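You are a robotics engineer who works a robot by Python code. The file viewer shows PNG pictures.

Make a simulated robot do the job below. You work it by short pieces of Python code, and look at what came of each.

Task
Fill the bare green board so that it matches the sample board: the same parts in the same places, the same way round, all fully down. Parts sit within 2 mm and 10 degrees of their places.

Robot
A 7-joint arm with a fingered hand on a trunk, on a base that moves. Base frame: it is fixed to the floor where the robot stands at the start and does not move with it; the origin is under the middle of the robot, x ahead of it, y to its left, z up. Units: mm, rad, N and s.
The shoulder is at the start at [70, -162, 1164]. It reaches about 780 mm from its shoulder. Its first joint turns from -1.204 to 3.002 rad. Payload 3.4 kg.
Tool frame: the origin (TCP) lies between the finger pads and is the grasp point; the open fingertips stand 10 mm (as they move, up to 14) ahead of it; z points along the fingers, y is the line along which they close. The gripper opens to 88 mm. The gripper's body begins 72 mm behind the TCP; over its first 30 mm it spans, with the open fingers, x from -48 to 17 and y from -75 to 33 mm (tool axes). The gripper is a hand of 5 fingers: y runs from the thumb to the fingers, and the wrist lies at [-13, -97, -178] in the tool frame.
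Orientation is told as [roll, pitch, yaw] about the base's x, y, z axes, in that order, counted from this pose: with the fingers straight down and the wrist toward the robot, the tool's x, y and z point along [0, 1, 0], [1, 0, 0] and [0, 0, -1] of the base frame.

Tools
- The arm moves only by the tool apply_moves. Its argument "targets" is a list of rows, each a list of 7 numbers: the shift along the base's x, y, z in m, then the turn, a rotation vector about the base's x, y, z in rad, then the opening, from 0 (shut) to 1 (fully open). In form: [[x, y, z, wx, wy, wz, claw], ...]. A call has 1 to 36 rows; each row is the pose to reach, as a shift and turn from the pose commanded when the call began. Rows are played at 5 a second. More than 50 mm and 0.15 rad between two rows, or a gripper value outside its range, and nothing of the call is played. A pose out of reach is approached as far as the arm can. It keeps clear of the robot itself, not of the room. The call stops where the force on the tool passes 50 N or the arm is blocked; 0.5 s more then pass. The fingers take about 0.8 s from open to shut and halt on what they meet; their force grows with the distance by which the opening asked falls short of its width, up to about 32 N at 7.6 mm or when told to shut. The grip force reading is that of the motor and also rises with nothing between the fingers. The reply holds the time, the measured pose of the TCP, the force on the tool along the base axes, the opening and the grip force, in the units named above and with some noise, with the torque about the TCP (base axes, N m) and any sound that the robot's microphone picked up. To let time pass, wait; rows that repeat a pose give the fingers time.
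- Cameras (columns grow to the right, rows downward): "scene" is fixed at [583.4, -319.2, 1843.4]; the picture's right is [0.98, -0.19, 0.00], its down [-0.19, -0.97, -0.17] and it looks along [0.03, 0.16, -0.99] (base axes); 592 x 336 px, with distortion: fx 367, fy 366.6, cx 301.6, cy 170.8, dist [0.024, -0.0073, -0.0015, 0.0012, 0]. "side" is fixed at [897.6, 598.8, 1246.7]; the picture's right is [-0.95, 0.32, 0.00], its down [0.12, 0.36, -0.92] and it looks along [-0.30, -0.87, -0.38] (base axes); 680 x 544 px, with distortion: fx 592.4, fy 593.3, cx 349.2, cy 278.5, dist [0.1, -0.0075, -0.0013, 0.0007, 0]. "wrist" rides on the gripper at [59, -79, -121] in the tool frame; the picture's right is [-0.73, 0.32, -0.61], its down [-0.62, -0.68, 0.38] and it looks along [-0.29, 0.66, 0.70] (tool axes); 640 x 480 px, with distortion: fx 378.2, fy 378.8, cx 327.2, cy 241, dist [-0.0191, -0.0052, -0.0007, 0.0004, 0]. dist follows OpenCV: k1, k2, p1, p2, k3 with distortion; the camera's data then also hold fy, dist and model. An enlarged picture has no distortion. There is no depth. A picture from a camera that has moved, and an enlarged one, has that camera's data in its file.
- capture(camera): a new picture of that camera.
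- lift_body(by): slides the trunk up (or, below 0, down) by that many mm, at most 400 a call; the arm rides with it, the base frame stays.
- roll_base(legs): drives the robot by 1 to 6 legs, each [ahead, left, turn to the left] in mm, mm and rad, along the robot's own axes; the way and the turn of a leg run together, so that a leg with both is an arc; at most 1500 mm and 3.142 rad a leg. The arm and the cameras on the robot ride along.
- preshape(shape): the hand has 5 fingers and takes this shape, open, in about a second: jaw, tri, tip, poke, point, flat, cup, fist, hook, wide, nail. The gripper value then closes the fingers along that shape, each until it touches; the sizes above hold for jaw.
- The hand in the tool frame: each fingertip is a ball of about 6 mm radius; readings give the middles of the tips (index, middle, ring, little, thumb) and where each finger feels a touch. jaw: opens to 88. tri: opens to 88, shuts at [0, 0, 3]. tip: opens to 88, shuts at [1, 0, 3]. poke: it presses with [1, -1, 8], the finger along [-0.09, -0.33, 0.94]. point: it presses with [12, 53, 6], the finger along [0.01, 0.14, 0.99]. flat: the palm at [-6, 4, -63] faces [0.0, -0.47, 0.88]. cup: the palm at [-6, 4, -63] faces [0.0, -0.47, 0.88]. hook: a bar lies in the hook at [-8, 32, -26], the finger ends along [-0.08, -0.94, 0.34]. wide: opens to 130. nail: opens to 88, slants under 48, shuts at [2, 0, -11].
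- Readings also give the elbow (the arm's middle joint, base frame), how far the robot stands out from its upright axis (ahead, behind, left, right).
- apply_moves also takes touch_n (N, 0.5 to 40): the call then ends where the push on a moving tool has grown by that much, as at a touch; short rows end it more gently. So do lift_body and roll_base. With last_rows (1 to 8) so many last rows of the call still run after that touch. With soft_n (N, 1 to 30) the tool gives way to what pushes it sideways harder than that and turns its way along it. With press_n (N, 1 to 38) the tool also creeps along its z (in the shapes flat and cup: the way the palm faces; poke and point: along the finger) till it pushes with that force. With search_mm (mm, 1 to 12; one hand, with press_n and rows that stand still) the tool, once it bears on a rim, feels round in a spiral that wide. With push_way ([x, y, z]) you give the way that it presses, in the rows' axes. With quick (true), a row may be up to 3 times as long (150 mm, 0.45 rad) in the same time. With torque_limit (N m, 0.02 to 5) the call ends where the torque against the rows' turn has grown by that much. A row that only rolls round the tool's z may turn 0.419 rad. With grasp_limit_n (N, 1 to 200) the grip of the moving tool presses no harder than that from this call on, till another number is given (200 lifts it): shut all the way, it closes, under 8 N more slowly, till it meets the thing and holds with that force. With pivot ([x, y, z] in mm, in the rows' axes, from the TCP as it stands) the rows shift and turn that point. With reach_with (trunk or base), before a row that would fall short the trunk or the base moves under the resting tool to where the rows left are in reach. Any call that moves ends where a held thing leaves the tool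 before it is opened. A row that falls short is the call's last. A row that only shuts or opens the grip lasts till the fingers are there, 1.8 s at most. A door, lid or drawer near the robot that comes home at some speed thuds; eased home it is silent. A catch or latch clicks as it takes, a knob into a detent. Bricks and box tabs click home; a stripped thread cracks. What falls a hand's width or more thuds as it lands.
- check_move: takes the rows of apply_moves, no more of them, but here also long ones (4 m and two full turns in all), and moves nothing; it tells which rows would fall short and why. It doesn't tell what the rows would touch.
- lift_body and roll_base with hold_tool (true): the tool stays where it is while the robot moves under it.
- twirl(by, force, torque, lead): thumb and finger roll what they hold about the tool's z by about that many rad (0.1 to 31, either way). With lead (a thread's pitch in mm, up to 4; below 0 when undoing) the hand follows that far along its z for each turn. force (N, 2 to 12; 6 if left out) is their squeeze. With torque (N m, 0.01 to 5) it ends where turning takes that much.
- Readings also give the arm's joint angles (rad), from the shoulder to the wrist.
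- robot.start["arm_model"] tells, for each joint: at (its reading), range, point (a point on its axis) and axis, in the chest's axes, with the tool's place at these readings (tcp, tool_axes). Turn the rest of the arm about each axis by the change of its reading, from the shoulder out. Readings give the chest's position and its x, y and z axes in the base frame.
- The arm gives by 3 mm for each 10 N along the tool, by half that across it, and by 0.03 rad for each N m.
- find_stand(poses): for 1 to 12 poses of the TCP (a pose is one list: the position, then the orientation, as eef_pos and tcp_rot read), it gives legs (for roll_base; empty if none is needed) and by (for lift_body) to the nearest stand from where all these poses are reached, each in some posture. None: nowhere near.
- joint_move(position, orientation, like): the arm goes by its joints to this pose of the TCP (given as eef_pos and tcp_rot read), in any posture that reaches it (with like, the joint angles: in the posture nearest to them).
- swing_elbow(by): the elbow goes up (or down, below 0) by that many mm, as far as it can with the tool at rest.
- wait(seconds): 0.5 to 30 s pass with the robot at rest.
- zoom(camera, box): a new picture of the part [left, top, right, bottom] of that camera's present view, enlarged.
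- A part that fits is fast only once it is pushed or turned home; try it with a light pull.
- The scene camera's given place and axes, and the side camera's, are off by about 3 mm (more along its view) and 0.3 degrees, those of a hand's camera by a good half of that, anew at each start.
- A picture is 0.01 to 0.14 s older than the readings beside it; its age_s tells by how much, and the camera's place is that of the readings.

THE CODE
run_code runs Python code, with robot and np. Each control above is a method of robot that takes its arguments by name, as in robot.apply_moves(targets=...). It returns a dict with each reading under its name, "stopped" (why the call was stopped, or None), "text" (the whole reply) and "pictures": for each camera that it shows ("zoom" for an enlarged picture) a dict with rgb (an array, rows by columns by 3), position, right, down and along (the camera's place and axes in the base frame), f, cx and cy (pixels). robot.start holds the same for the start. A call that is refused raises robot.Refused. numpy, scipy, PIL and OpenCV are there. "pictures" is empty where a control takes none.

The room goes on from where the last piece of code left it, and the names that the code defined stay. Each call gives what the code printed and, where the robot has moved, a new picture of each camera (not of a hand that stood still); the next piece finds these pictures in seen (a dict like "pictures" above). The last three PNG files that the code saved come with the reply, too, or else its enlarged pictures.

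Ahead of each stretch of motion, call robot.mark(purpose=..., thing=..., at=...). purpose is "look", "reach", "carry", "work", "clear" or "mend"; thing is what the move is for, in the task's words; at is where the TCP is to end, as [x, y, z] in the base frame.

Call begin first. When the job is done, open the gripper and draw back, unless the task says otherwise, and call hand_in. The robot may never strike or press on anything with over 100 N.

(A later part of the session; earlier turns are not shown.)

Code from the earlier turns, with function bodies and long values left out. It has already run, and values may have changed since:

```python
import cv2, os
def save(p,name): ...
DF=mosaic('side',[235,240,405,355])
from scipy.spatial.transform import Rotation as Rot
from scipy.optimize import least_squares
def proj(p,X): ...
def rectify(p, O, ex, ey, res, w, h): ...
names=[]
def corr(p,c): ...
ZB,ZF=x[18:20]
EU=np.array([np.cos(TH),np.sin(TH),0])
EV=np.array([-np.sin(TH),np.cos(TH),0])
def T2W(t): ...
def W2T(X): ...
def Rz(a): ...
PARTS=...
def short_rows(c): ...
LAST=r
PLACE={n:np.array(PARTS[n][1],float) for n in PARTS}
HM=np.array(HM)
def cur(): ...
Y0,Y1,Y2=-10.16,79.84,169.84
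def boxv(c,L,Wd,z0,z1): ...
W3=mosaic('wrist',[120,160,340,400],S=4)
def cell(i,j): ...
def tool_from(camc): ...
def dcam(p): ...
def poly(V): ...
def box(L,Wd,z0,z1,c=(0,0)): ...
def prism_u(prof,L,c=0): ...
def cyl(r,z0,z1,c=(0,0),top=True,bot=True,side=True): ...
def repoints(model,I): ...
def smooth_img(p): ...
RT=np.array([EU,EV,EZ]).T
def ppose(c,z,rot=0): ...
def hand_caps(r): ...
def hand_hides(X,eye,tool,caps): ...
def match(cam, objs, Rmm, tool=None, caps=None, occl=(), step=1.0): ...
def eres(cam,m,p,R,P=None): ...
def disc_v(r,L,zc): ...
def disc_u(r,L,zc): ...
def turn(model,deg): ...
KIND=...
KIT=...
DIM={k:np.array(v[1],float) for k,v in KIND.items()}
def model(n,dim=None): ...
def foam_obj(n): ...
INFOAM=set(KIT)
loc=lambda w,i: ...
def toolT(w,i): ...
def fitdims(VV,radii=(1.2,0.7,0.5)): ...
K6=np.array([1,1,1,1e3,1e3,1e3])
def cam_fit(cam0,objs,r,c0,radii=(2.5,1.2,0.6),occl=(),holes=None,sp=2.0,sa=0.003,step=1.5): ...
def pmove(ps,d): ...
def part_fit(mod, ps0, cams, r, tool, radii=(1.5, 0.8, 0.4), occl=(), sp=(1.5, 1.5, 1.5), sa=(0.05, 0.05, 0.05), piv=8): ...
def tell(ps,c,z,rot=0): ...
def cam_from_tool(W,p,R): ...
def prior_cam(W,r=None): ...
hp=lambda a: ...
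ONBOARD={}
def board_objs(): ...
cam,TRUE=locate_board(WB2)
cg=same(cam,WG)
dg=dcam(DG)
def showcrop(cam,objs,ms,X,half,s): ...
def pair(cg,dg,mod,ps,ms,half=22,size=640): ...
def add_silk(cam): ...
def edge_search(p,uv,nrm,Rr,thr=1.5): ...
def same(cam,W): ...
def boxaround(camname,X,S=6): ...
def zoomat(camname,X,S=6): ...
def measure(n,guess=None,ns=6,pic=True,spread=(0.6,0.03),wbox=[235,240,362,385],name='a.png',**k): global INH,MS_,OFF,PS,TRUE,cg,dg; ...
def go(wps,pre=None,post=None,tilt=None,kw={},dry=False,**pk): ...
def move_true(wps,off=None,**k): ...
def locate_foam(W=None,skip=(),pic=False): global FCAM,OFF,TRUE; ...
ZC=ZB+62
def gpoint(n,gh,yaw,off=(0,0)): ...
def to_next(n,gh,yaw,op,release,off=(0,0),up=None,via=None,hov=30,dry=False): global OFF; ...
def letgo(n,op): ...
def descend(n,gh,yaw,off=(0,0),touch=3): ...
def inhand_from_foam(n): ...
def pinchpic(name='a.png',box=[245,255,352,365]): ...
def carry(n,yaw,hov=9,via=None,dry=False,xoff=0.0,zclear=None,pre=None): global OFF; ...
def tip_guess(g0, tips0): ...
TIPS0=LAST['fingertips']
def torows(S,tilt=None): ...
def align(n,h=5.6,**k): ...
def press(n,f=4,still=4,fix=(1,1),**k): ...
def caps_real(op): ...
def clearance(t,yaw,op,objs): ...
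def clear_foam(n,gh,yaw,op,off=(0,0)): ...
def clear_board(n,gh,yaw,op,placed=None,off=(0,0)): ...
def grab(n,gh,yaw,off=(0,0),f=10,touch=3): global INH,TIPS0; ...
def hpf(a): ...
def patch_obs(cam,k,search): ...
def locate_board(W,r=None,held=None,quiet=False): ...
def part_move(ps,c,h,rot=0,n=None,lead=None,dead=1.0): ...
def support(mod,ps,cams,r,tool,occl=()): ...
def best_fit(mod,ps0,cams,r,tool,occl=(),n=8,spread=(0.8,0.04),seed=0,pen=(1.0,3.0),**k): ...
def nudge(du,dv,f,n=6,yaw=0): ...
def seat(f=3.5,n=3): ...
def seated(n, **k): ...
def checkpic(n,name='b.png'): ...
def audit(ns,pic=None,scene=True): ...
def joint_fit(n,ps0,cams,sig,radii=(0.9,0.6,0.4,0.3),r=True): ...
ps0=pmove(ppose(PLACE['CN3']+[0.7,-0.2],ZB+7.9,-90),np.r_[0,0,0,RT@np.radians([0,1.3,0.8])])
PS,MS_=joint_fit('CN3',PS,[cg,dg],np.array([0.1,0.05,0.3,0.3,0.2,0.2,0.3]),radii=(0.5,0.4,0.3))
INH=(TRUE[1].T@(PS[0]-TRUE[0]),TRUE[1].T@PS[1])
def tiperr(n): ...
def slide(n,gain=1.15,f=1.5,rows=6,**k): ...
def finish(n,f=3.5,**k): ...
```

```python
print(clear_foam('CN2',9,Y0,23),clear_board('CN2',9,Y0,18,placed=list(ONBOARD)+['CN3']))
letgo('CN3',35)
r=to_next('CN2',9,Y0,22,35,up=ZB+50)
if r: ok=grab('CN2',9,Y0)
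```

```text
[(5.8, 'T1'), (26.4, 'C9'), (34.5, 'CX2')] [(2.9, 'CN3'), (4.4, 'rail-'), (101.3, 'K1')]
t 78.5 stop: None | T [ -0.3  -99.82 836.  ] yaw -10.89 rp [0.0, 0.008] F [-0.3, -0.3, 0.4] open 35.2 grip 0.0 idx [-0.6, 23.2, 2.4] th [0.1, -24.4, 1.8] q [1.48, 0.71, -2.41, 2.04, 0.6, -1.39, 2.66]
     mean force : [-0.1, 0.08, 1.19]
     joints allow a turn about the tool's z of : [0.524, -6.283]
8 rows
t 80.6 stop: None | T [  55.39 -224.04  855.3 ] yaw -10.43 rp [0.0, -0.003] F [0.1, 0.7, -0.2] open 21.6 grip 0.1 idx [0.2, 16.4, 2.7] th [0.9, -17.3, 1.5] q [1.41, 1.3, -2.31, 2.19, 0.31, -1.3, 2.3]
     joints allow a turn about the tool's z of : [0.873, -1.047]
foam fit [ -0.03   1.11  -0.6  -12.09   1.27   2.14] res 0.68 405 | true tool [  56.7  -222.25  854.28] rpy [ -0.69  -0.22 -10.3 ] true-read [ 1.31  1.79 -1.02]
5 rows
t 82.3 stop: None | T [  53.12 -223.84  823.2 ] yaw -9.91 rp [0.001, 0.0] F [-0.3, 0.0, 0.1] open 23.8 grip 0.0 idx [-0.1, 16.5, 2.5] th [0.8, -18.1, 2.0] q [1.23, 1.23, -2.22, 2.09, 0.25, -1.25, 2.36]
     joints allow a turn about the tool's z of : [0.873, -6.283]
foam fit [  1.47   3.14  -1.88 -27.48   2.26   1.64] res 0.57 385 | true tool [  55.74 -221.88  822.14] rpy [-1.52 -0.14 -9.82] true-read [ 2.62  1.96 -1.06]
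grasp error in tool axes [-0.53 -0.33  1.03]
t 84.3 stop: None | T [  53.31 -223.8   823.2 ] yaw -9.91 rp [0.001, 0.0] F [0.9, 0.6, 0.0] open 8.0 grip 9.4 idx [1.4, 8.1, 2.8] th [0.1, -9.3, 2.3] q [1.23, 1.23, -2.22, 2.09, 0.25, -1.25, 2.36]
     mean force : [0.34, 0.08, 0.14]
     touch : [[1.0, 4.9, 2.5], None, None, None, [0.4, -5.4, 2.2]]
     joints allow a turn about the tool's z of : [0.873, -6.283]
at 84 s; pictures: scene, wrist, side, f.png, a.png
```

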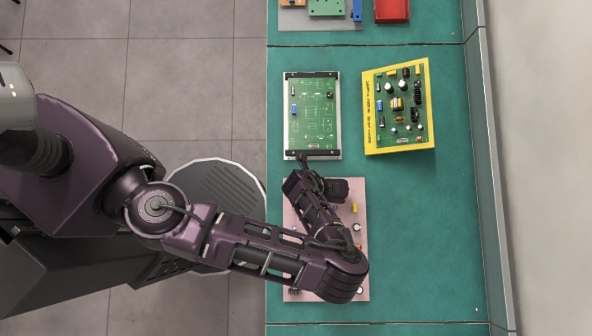

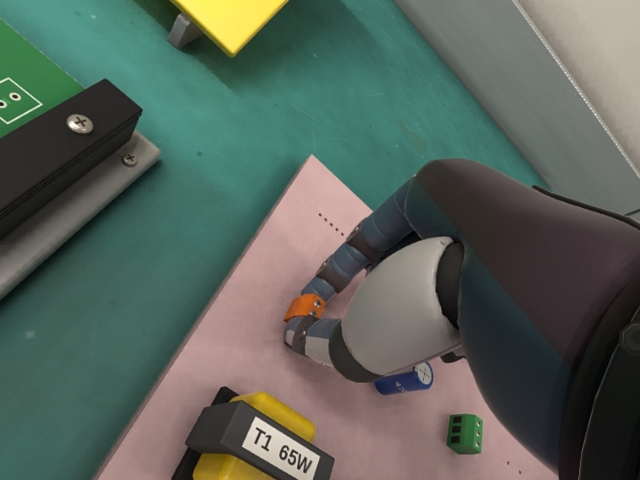

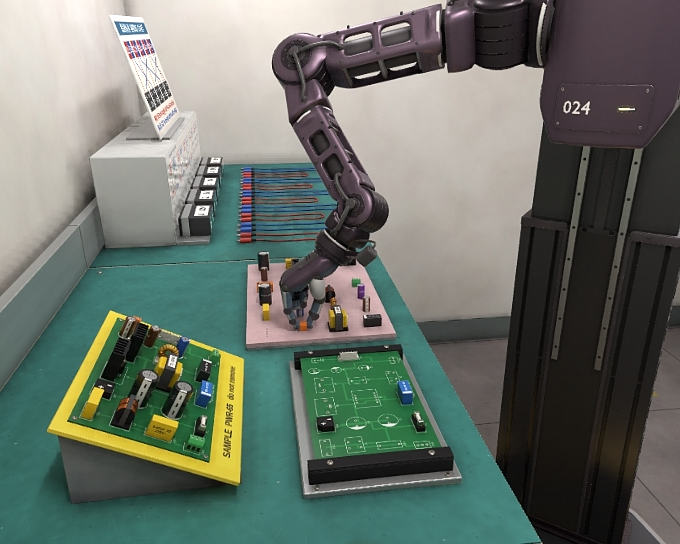

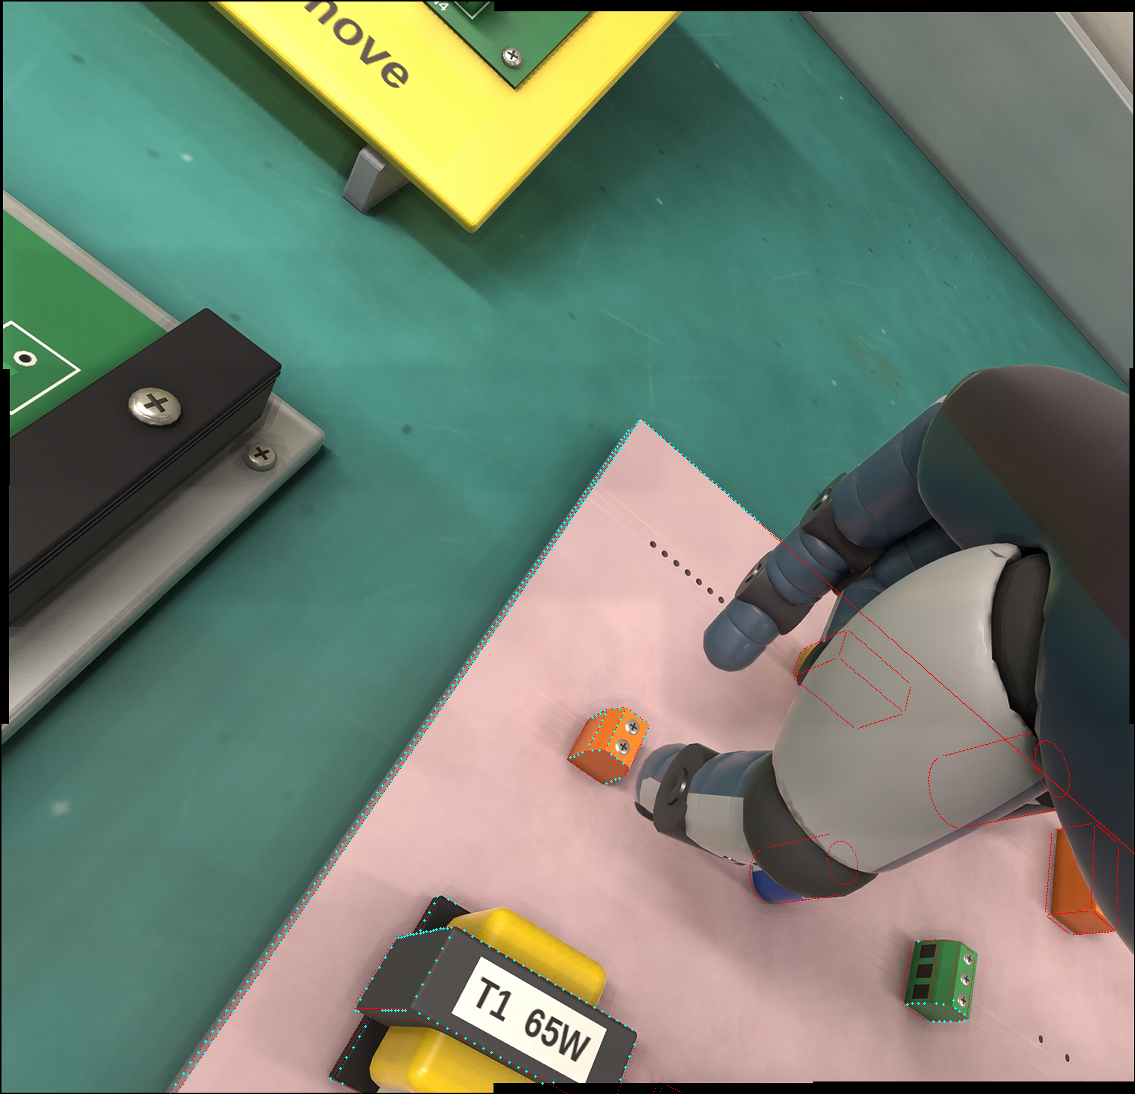

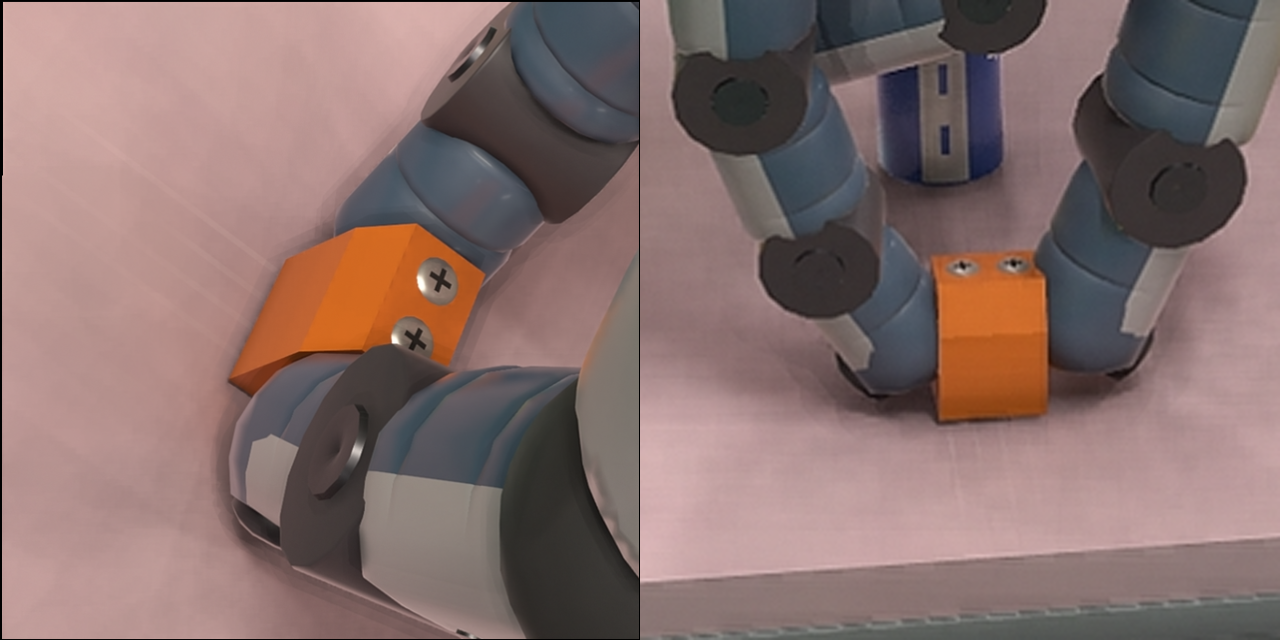

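```python
def rob(r): return np.sign(r)*np.sqrt(np.log1p(r*r))
FOAM=([poly(boxv((0,0),232,336,-0.05,0))],ppose((27.66,-356.3),ZF))
def foam_dots():
    out=[]
    for k,(n,i) in enumerate(names):
        if n not in INFOAM and n not in('Q1','D5'): out.append([*(cell(*KIT[n][1])+(Rz(-np.radians(PARTS[n][2]))[:2,:2]@(HM[k]-PLACE[n]))),ZF])
    return T2W(np.array(out))
def find_dot(cam,X,search):
    res=0.1; s=int(search/res); k=15; n=2*(s+k)+1; im=rectify(cam,X,EU,EV,res,n,n)[...,0].astype(np.float32); yy,xx=np.mgrid[-k:k+1,-k:k+1]*res
    m=cv2.matchTemplate(im,cv2.GaussianBlur((np.hypot(xx,yy)>0.8).astype(np.float32),(0,0),1.5),cv2.TM_CCOEFF_NORMED); j,i=np.unravel_index(m.argmax(),m.shape)
    return proj(cam,X+EU*(i-s)*res-EV*(j-s)*res),(m[j,i] if im.std()>6 and 0<i<2*s and 0<j<2*s else 0)
def cam_fit(cam0,objs,r,c0,radii=(2.5,1.2,0.6),occl=(),sp=2.0,sa=0.002,step=1.5):
    c=c0.copy(); caps=hand_caps(r); smooth_img(cam0); D=foam_dots(); h,w=cam0['rgb'].shape[:2]
    for Rm in radii:
        cam=corr(cam0,c); tool=tool_from(cam); ms=match(cam,objs,Rm,tool,caps,occl,step); DX=[];DU=[]
        if Rm<=2:
            uv=proj(cam,D); ok=~hand_hides(D,cam['position'],tool,caps)&((D-cam['position'])@cam['along']>30)&(uv[:,0]>30)&(uv[:,0]<w-30)&(uv[:,1]>30)&(uv[:,1]<h-30)
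            for X in D[ok]:
                a,s=find_dot(cam,X,min(Rm+0.3,1.8))
                if s>0.85: DX.append(X); DU.append(a)
        def f(c):
            q=corr(cam0,c); rr=[rob(eres(q,m,*o[1])*min(m['sc'],8)/(0.6*max(1,Rm/0.6)))*0.5 for o,m in zip(objs,ms) if m is not None]
            if DX: rr.append(1.5*rob((proj(q,np.array(DX))-np.array(DU)).ravel()/(0.8*max(1,Rm/0.6))))
            return np.concatenate(rr+[c[:3]/sp,c[3:]/sa])
        s=least_squares(f,c,x_scale=1/K6); c=s.x
    return c,ms,np.median(np.abs(s.fun))*2,(len(s.fun),len(DX))
locate_foam(pic=False); INH=inhand_from_foam('CN2'); print(INH[0])
r=carry('CN2',Y0,hov=8.5)
if r: ps=measure('CN2',tip_guess(INH,TIPS0),ns=8)
```

```text
foam fit [-0.39 -0.02 -0.64 -2.39 -2.35  1.83] res 0.17 (369, 3) | true tool [  56.   -222.03  821.83] rpy [-0.05 -0.16 -9.81] true-read [ 2.68  1.78 -1.37]
[ 0.71  -0.351 10.671]
9 rows
t 86.6 stop: None | T [  46.31 -101.93  844.3 ] yaw -10.14 rp [-0.001, 0.001] F [0.1, -0.5, -0.5] open 8.0 grip 10.0 idx [1.4, 8.1, 2.8] th [0.1, -9.3, 2.3] q [1.39, 0.89, -2.19, 1.97, 0.56, -1.37, 2.38]
     touch : [[1.4, 5.7, 3.7], None, None, None, [0.0, -4.2, 2.4]]
     joints allow a turn about the tool's z of : [1.047, -1.571]
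board fit 5 + 21 res 0.05 | true tool [  47.7  -101.    843.51] rpy [-0.1   0.06 -9.92] true-read [ 1.4   0.93 -0.79]
  fit 96 off [ 1.22 -0.04  7.92] deg [ 0.2 -0.2  2.2] res 0.14
  fit 96 off [ 1.21 -0.04  7.91] deg [ 0.2 -0.2  2.3] res 0.14
  fit 96 off [ 1.21 -0.04  7.91] deg [ 0.2 -0.2  2.3] res 0.14
  in hand [ 0.58 -0.77 10.97] sd [0.087 0.033 0.045 0.004 0.013 0.01 ]
at 87 s; pictures: scene, wrist, side, a.png
```

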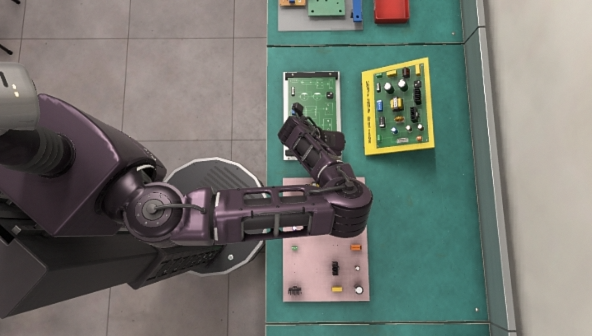

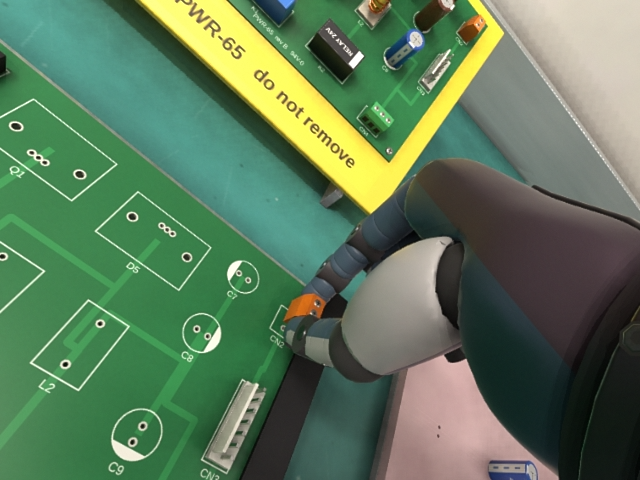

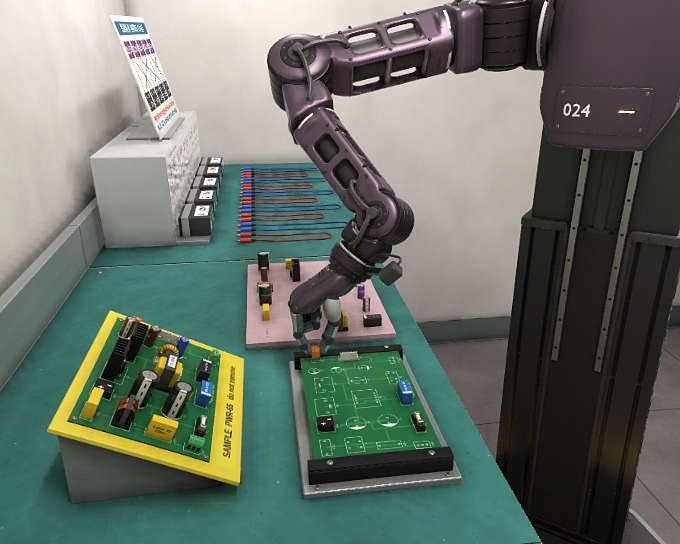

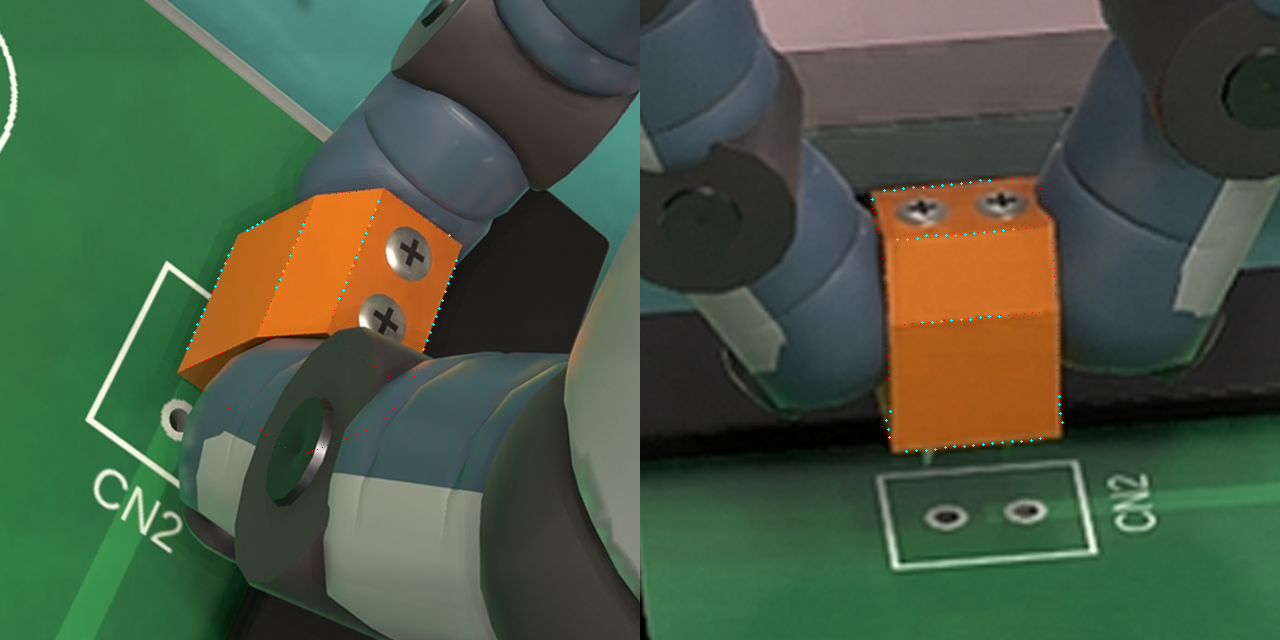

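```python
def insert(n,tries=2,**k):
    align(n,h=5.1,pen=(0.6,2),**k)
    for i in range(tries):
        e,h,yw=tiperr(n)
        if h<3.5: break
        if np.linalg.norm(e)>2.0: print('too far',e); return False
        slide(n,pen=(0.8,2.5),gain=1.1 if i==0 else 1.5,**k)
    return finish(n,pen=(0.8,2.5),**k)
ok=insert('CN2')
```

```text
t 87.3 stop: None | T [  45.75 -102.23  840.7 ] yaw -12.09 rp [-0.002, 0.004] F [-0.1, -0.5, -0.2] open 8.0 grip 9.7 idx [1.4, 8.1, 2.8] th [0.1, -9.3, 2.3] q [1.37, 0.88, -2.17, 1.96, 0.57, -1.38, 2.4]
     touch : [[0.8, 5.3, 2.6], None, None, None, [0.2, -5.5, 2.0]]
     joints allow a turn about the tool's z of : [0.873, -6.283]
board fit 5 + 21 res 0.05 | true tool [  47.06 -101.11  840.7 ] rpy [ -0.12   0.21 -11.93] true-read [ 1.31  1.12 -0.  ]
  fit 98 off [ 0.44 -0.01  5.4 ] deg [ 0.  -0.1  0.2] res 0.14
  fit 98 off [ 0.44 -0.01  5.4 ] deg [ 0.  -0.1  0.2] res 0.14
  fit 96 off [ 0.45 -0.02  5.4 ] deg [ 0.  -0.1  0.2] res 0.14
  in hand [ 0.69 -0.9  10.67] sd [0.049 0.036 0.044 0.004 0.009 0.009]
t 89.2 stop: None | T [  44.79 -101.39  838.  ] yaw -12.2 rp [0.0, 0.004] F [-0.4, 0.4, -0.7] open 8.0 grip 10.1 idx [1.4, 8.1, 2.8] th [0.1, -9.3, 2.3] q [1.36, 0.88, -2.17, 1.94, 0.57, -1.38, 2.4]
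     mean force : [-0.4, 0.15, -0.1]
     touch : [[1.1, 5.3, 3.1], None, None, None, [0.1, -5.0, 2.1]]
     joints allow a turn about the tool's z of : [0.873, -6.283]
board fit 6 + 18 res 0.04 | true tool [  46.82 -100.81  837.07] rpy [ -0.04   0.23 -12.09] true-read [ 2.04  0.58 -0.93]
  fit 108 off [0.   0.42 2.07] deg [ 0.   0.2 -0.1] res 0.18
  fit 108 off [0.01 0.42 2.07] deg [-0.   0.1 -0.1] res 0.19
  fit 108 off [0.   0.42 2.07] deg [-0.   0.1 -0.1] res 0.18
  in hand [ 0.8  -1.11 10.38] sd [0.044 0.036 0.045 0.004 0.008 0.008]
t 90.0 stop: None | T [  44.99 -101.96  836.2 ] yaw -12.2 rp [0.0, 0.004] F [-0.7, -0.5, 2.4] open 8.0 grip 10.2 idx [1.4, 8.1, 2.8] th [0.0, -8.6, 1.9] q [1.36, 0.87, -2.17, 1.94, 0.56, -1.37, 2.4]
     mean force : [0.28, -0.23, 0.04]
     touch : [[0.7, 5.1, 3.5], None, None, None, [0.1, -4.7, 1.6]]
     joints allow a turn about the tool's z of : [0.873, -6.283]
board fit 6 + 18 res 0.04 | true tool [  46.8  -100.87  834.91] rpy [ -0.02   0.22 -12.09] true-read [ 1.81  1.1  -1.29]
  fit 65 off [ 0.16  0.33 -0.03] deg [ 0.6  0.1 -0. ] res 0.13
  fit 48 off [-0.28  1.57  0.23] deg [ 4.9  1.7 -1.2] res 1.06
  fit 40 off [ 0.85  1.47 -0.12] deg [ 5.2 -3.   1.6] res 0.69
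  in hand [ 0.77 -0.93 10.31] sd [0.068 0.068 0.063 0.009 0.013 0.011]
at 90 s; pictures: scene, wrist, side, a.png
```

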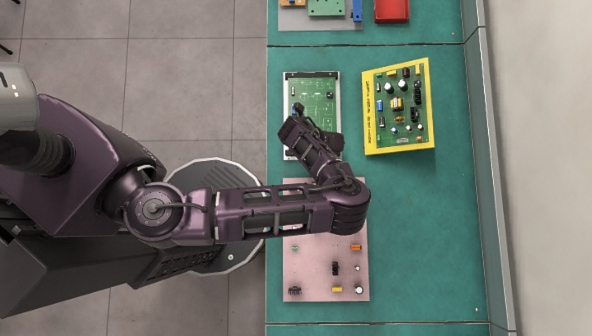

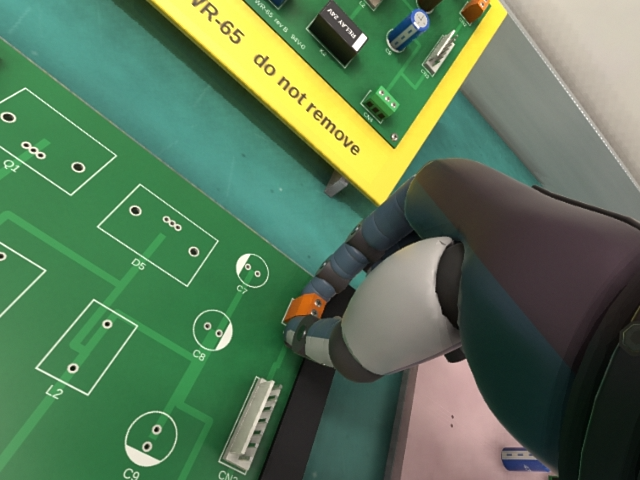

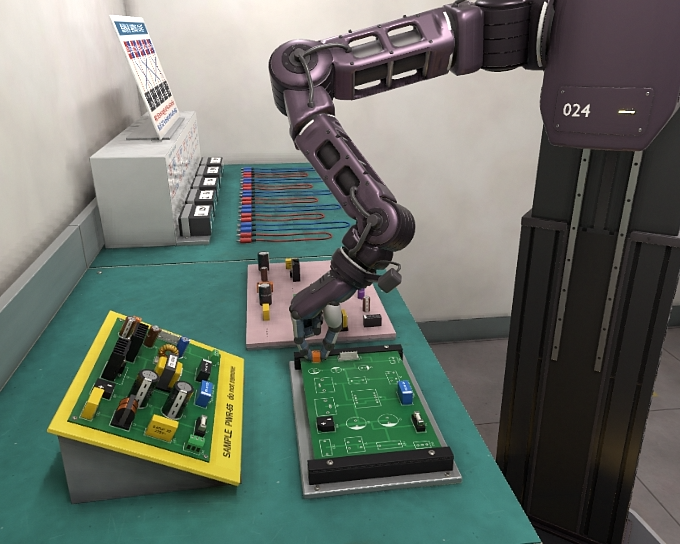

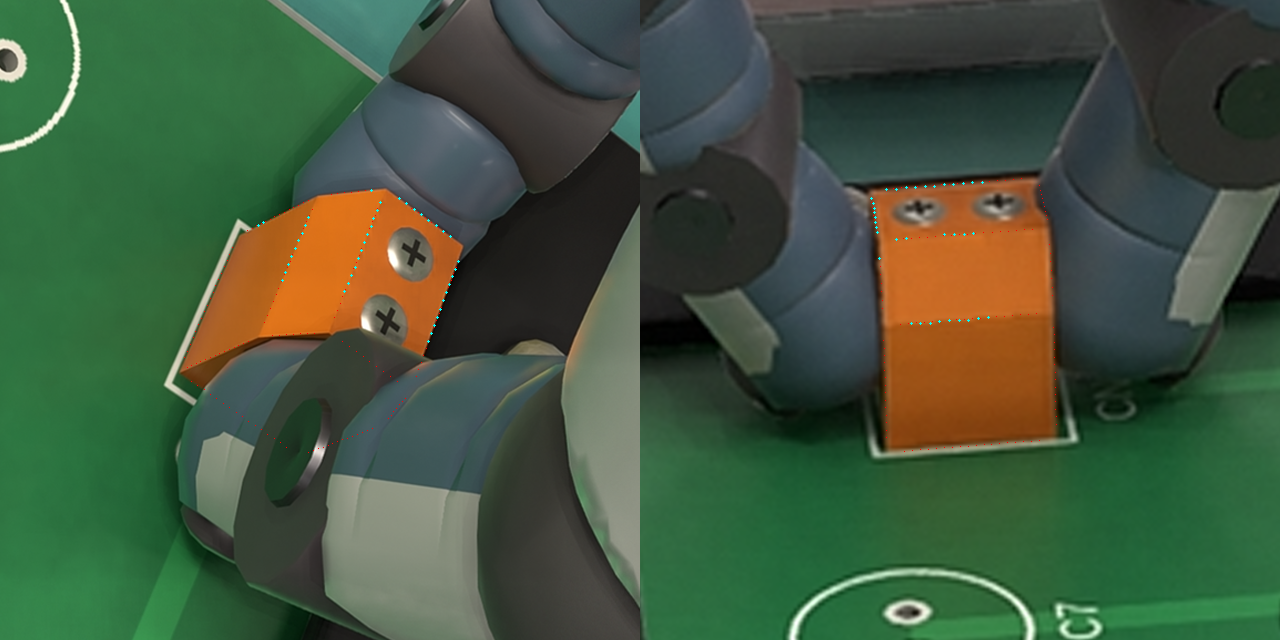

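```python
def check_plan(n,y0,y1,gh,via=None):
    t,y=cur(); g=gpoint(n,gh,y0); b=PLACE[n]; tall=max([PARTS[k][3] for k in ONBOARD]+[8])
    W=[(t[0],t[1],ZC,y),((t[0]+g[0])/2,(t[1]+g[1])/2,ZC,(y+y0)/2),(g[0],g[1],ZF+62,y0),(*g,y0),(g[0],g[1],g[2]+58,y0)]
    A=np.array([g[0],g[1],g[2]+58,y0]); B=np.array([b[0],b[1],ZB+gh+3+tall+24,y1])
    W+=[tuple(A+(B-A)*s) for s in(0.25,0.5,0.75,1)] if via is None else [v[:4] for v in via]+[tuple(B)]
    W+=[(b[0],b[1],ZB+gh+3,y1)]
    c=robot.check_move(targets=torows(np.array([[*w,30] for w in W]))); return c.get('would fall short') or c['text'][:60]
for ys in((Y0,Y0),(Y2,Y2)): print(ys,check_plan('CN1',*ys,9),clear_foam('CN1',9,ys[0],28),clear_board('CN1',9,ys[1],23))
```

```text
(-10.16, -10.16) every row is in reach
fingertips at the last pose, as now be [(3.1, 'C2'), (10.0, 'L1'), (34.0, 'RO')] [(6.1, 'rail+'), (16.7, 'F1'), (47.7, 'K1')]
(169.84, 169.84) every row is in reach
fingertips at the last pose, as now be [(6.1, 'C2'), (9.5, 'L1'), (26.4, 'C9')] [(6.1, 'rail+'), (16.8, 'F1'), (67.3, 'BR1')]
at 90 s; pictures: scene, wrist, side
```

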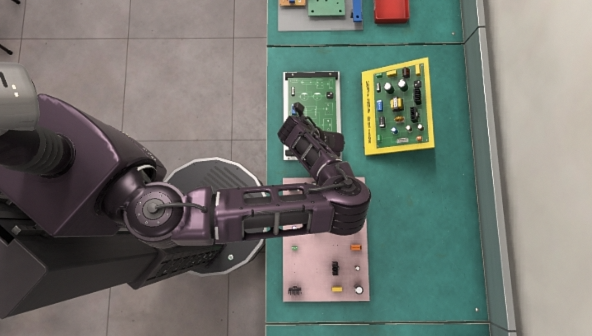

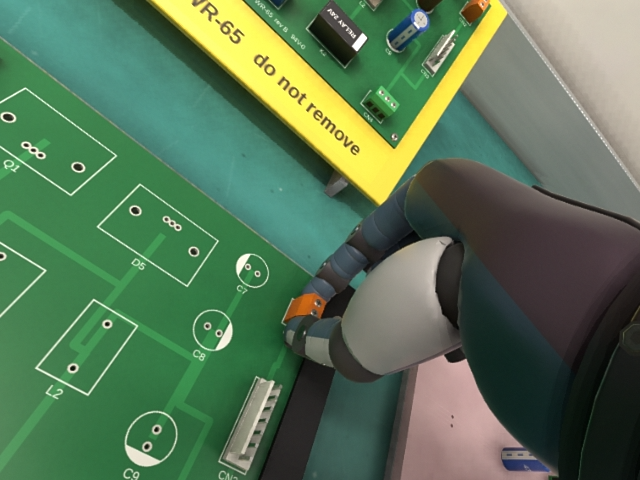

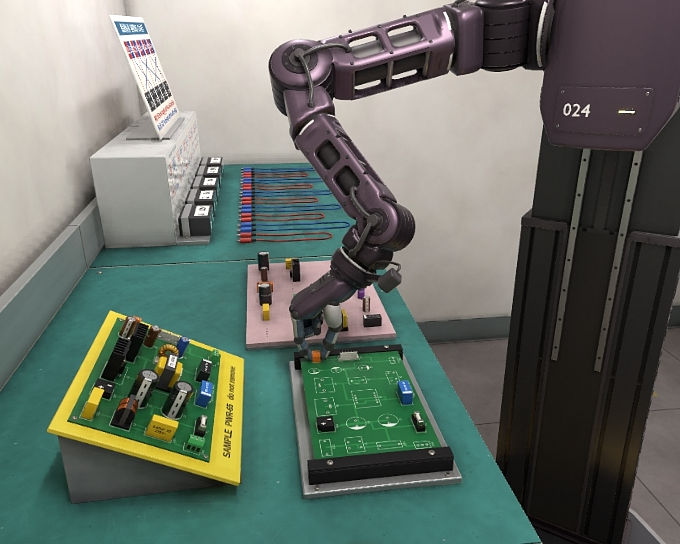

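```python
letgo('CN2',18)
r=to_next('CN1',9.3,Y2,27,18)
if r: ok=grab('CN1',9.3,Y2)
```

```text
t 91.4 stop: None | T [  44.46 -101.85  835.8 ] yaw -12.2 rp [0.0, 0.004] F [-0.4, 0.1, 3.3] open 18.8 grip 0.0 idx [-0.6, 14.5, 2.6] th [0.1, -13.5, 2.1] q [1.35, 0.87, -2.17, 1.94, 0.56, -1.37, 2.41]
     mean force : [-0.18, -0.03, 2.57]
     touch : [[2.6, 14.7, 10.0], None, None, None, None]
     joints allow a turn about the tool's z of : [0.873, -6.283]
28 rows
t 97.3 stop: None | T [  54.57 -330.56  852.7 ] yaw 169.54 rp [-0.006, -0.005] F [0.3, -0.2, -0.1] open 23.7 grip 0.0 idx [0.4, 18.8, 3.9] th [0.3, -20.2, 3.5] q [1.39, 1.39, -2.17, 1.43, 2.18, -1.27, -2.53]
     joints allow a turn about the tool's z of : [2.443, -1.222]
foam fit [-0.88 -1.62  1.25  1.05  1.7   1.46] res 0.5 (572, 13) | true tool [  54.98 -330.34  852.95] rpy [ -0.39  -0.39 169.62] true-read [0.41 0.22 0.25]
5 rows
t 98.9 stop: None | T [  53.93 -330.98  824.4 ] yaw 169.94 rp [0.004, -0.001] F [-0.9, -0.5, -0.1] open 23.7 grip 0.0 idx [0.4, 18.8, 3.9] th [0.3, -20.2, 3.5] q [1.29, 1.32, -2.18, 1.35, 2.23, -1.2, -2.58]
     joints allow a turn about the tool's z of : [2.618, -1.222]
foam fit [ 0.81  0.52 -0.84  2.19 -1.73  1.99] res 0.57 (519, 11) | true tool [  55.09 -329.96  823.84] rpy [  0.09   0.02 170.05] true-read [ 1.16  1.02 -0.56]
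grasp error in tool axes [ 0.63  0.18 -0.38]
t 100.5 stop: None | T [  53.89 -330.78  824.5 ] yaw 169.94 rp [0.002, -0.001] F [0.3, 0.3, 0.9] open 9.5 grip 10.1 idx [0.8, 10.6, 3.5] th [0.7, -10.9, 1.4] q [1.29, 1.32, -2.18, 1.35, 2.23, -1.2, -2.58]
     mean force : [-0.17, 0.24, -0.15]
     touch : [[1.1, 8.5, 5.0], None, None, None, [1.0, -5.8, 3.4]]
     joints allow a turn about the tool's z of : [2.618, -1.222]
at 100 s; pictures: scene, wrist, side, f.png, a.png
```

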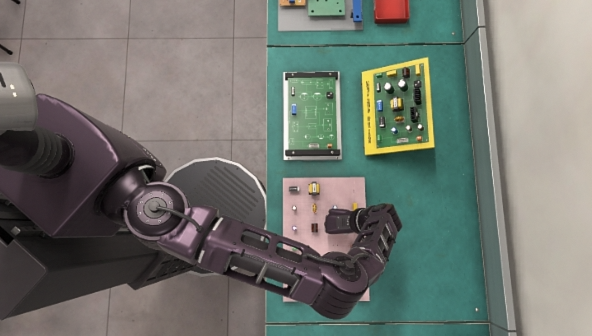

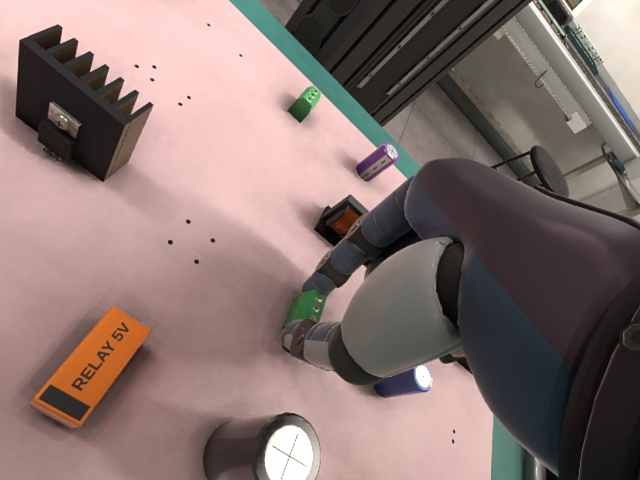

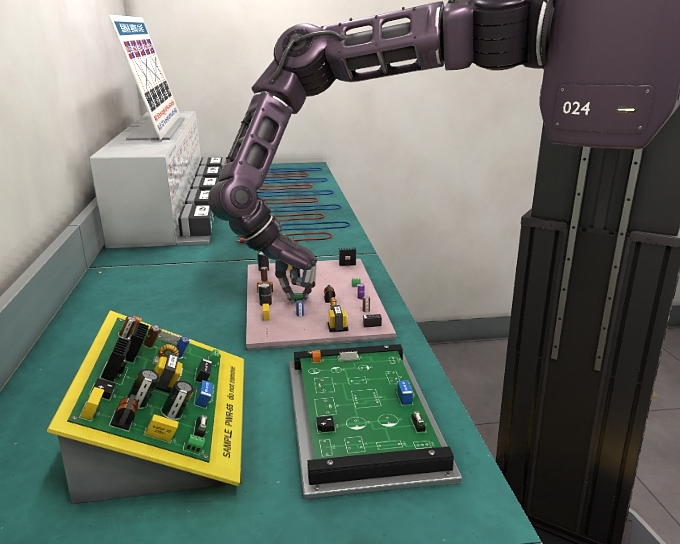

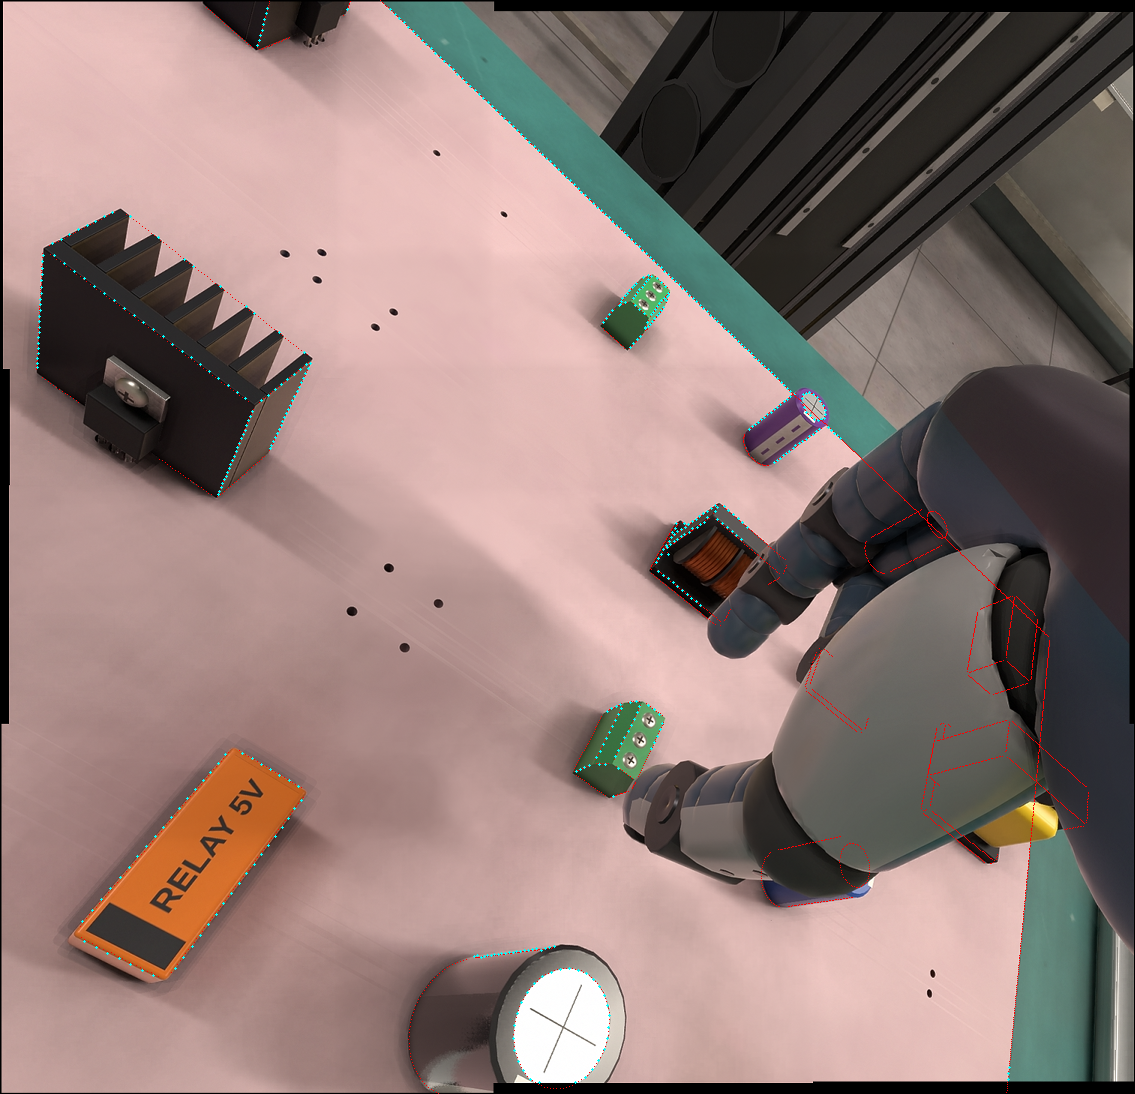

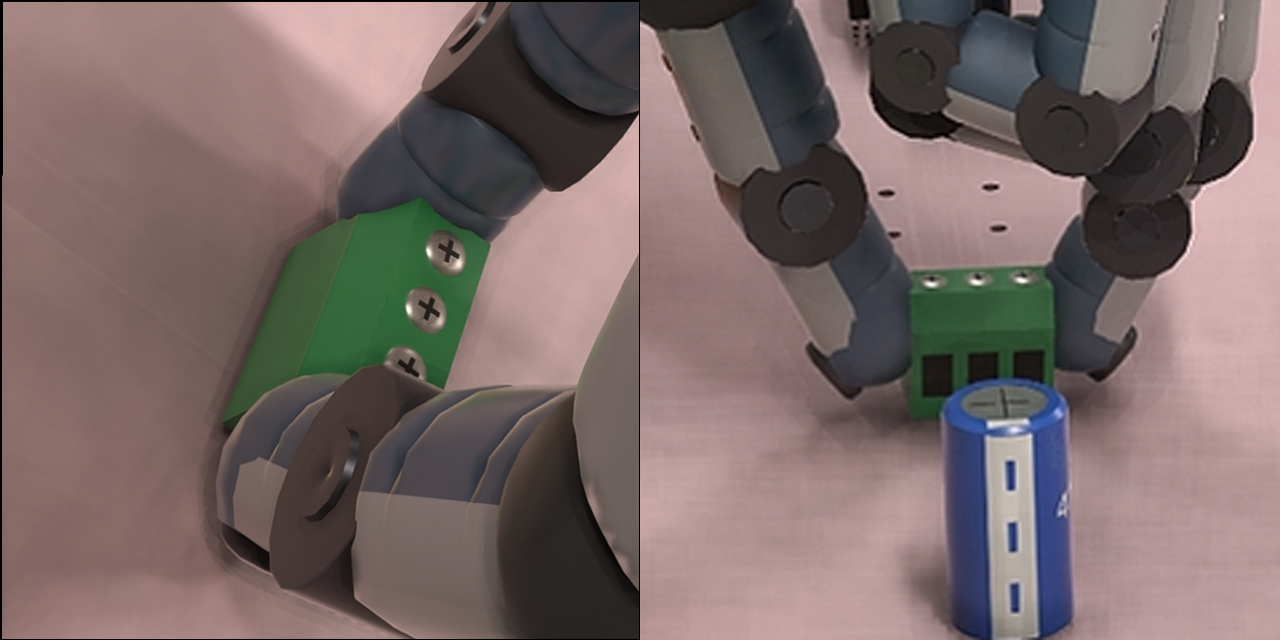

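```python
def t3m(L,w0,h0,w1,H,ow,oz0,oz1,rs):
    return [prism_u([(-w0,0),(w0,0),(w0,h0),(w1,H),(-w1,H),(-w0,h0)],L)]+[box(ow,0.04,oz0,oz1,(x,w0+0.1)) for x in(-5,0,5)]+[cyl(rs,H+0.05,H+0.1,(x,0),bot=False,side=False) for x in(-5,0,5)]
KIND['t3']=(t3m,[15.6,5,9,3.25,14,3.5,2.3,6.9,1.75]); DIM['t3']=np.array(KIND['t3'][1],float); KIT['CN4']=('t3',(0,3),180)
ob=[foam_obj('CN4'),foam_obj('CN1')]; cams=[loc(W3,2),dcam(DF)]
for Rm in(0.7,0.4,0.3):
    ms=[match(cams[0],[foam_obj('CN4')],Rm,step=0.4)[0],match(cams[1],[foam_obj('CN1')],Rm,occl=[foam_obj('C9')],step=0.4)[0]]
    f=lambda d: np.concatenate([rob(eres(c_,m,*o[1],repoints(model(n,d),m['I']))*min(m['sc'],8)/0.6) for c_,m,o,n in zip(cams,ms,ob,('CN4','CN1'))]+[(d-KIND['t3'][1])/np.r_[[0.02]*5,[0.5]*4]])
    DIM['t3']=least_squares(f,DIM['t3']).x
print(DIM['t3'])
r=carry('CN1',Y2,hov=8.5)
if r: ps=measure('CN1',tip_guess(INH,TIPS0),ns=8)
```

```text
[15.584  5.042  8.997  3.225 13.921  3.35   2.525  7.53   1.588]
16 rows
t 104.1 stop: None | T [-51.57  96.72 845.  ] yaw 169.94 rp [0.004, -0.002] F [-0.5, -0.6, -0.1] open 9.0 grip 9.7 idx [0.8, 10.6, 3.5] th [0.6, -10.4, 3.0] q [1.23, 0.14, -1.85, 0.44, 2.31, -1.43, -2.13]
     touch : [[0.9, 7.6, 4.1], None, None, None, [1.5, -7.9, 2.5]]
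     joints allow a turn about the tool's z of : [1.222, 0.0]
board fit 4 + 16 res 0.05 | true tool [-52.51  96.85 844.27] rpy [  0.22  -0.1  170.03] true-read [-0.94  0.13 -0.73]
  fit 159 off [ 0.88 -1.21  7.73] deg [-0.8 -1.9  1.2] res 0.29
  fit 114 off [ 1.17 -0.84  6.82] deg [-1.2 -4.6 -0. ] res 0.35
  fit 110 off [ 1.01 -0.7   6.49] deg [-1.3  0.5  2.2] res 0.3
  in hand [ 0.41 -1.11 11.91] sd [0.028 0.017 0.023 0.003 0.005 0.004]
at 104 s; pictures: scene, wrist, side, a.png
```

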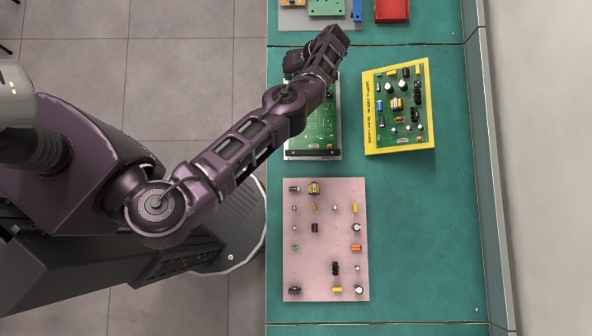

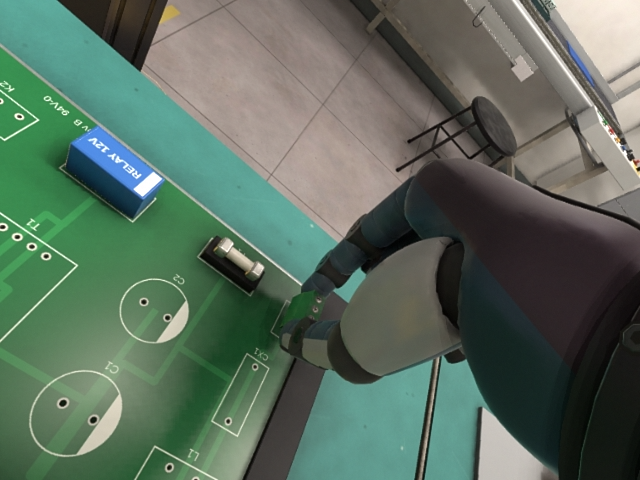

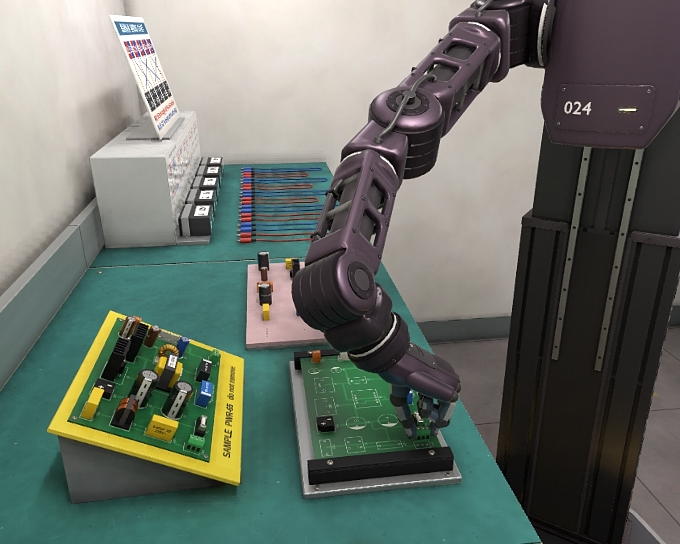

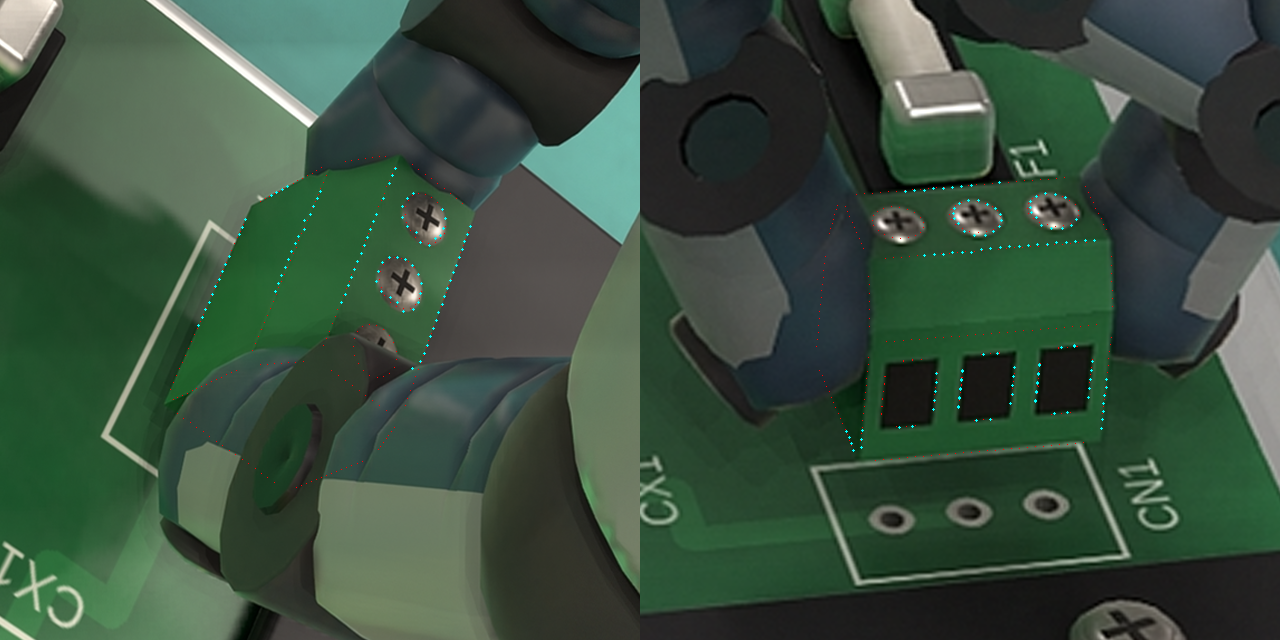

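```python
rows=part_move(PS,PLACE['CN1'],-2,0,n=4); c=robot.check_move(targets=rows); print(c['text'][:250]); print(LAST['chest position'],LAST['trunk travel left (down, up)'])
rows2=part_move(PS,PLACE['CN1']+[0,2],-6,0,n=4); print(robot.check_move(targets=rows2)['text'][:200])
if not short_rows(c): ok=insert('CN1')
```

```text
every row is in reach
fingertips at the last pose, as now bent (base frame): [[634.0, 116.0, 832.0], [650.0, 120.0, 886.0], [655.0, 133.0, 891.0], [658.0, 143.0, 895.0], [656.0, 111.0, 833.0]]
[205.9, -171.4, 1244.3] [-730.0, 210.0]
would fall short: row 4 (row 4: joint 5, 6 at its end (1 is at the shoulder); short by 4.0 mm and 0.0 rad; the last pose is in reach with the trunk moved by -50.0 mm; with reach_with the robot looks f
t 105.5 stop: None | T [-52.31  96.89 842.4 ] yaw 168.68 rp [-0.014, -0.036] F [-0.6, 0.4, -0.1] open 9.0 grip 10.1 idx [0.8, 10.6, 3.5] th [0.6, -10.4, 3.0] q [1.24, 0.13, -2.01, 0.41, 2.52, -1.41, -2.19]
     touch : [[1.6, 7.9, 3.3], None, None, None, [0.8, -8.2, 2.5]]
     joints allow a turn about the tool's z of : [1.396, 0.0]
board fit 3 + 16 res 0.08 | true tool [-52.94  96.84 841.62] rpy [ -0.82  -2.   168.8 ] true-read [-0.63 -0.05 -0.78]
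  fit 176 off [ 0.02 -1.04  5.02] deg [0.1 0.2 0. ] res 0.22
  fit 176 off [ 0.02 -1.04  5.02] deg [0.1 0.2 0. ] res 0.22
  fit 175 off [ 0.02 -1.04  5.03] deg [ 0.1  0.2 -0. ] res 0.19
  in hand [ 0.44 -1.08 11.93] sd [0.029 0.015 0.019 0.003 0.004 0.004]
t 107.1 stop: None | T [-53.3   96.72 840.1 ] yaw 168.68 rp [-0.015, -0.036] F [0.4, 0.2, -0.8] open 9.0 grip 10.1 idx [0.8, 10.6, 3.5] th [0.6, -10.4, 3.0] q [1.23, 0.11, -2.02, 0.35, 2.53, -1.43, -2.21]
     mean force : [0.13, -0.15, 0.22]
     touch : [[1.2, 7.8, 4.0], None, None, None, [0.9, -8.1, 2.8]]
     joints allow a turn about the tool's z of : [1.396, 0.0]
board fit 3 + 16 res 0.07 | true tool [-53.31  97.89 838.75] rpy [ -0.89  -1.97 168.78] true-read [-0.02  1.18 -1.35]
  fit 175 off [-0.22  0.09  2.09] deg [ 0.6  0.  -0.1] res 0.2
  fit 175 off [-0.22  0.09  2.09] deg [ 0.5 -0.  -0.1] res 0.2
  fit 174 off [-0.22  0.09  2.1 ] deg [ 0.6 -0.1 -0.1] res 0.21
  in hand [ 0.37 -1.2  11.99] sd [0.03  0.015 0.018 0.003 0.004 0.004]
t 108.0 stop: None | T [-53.61  96.76 837.2 ] yaw 168.62 rp [-0.016, -0.032] F [2.9, 0.9, 1.9] open 9.0 grip 10.0 idx [0.8, 10.6, 3.5] th [0.7, -11.6, 2.6] q [1.22, 0.1, -2.02, 0.34, 2.54, -1.43, -2.21]
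     mean force : [1.36, 0.2, 0.73]
     touch : [[1.0, 8.1, 3.1], None, None, None, [0.9, -8.0, 3.1]]
     joints allow a turn about the tool's z of : [1.396, 0.0]
board fit 3 + 15 res 0.06 | true tool [-53.58  97.45 836.37] rpy [ -0.94  -1.82 168.72] true-read [ 0.03  0.69 -0.83]
  fit 181 off [-0.22 -0.22  0.56] deg [ 1.9 -0.7 -0.1] res 0.29
  fit 180 off [-0.22 -0.18  0.57] deg [ 2.1 -0.7 -0.1] res 0.31
  fit 180 off [-0.2  -0.19  0.58] deg [ 2.  -0.8 -0. ] res 0.34
  in hand [ 0.23 -1.41 11.14] sd [0.029 0.02  0.021 0.004 0.004 0.005]
at 108 s; pictures: scene, wrist, side, a.png
```

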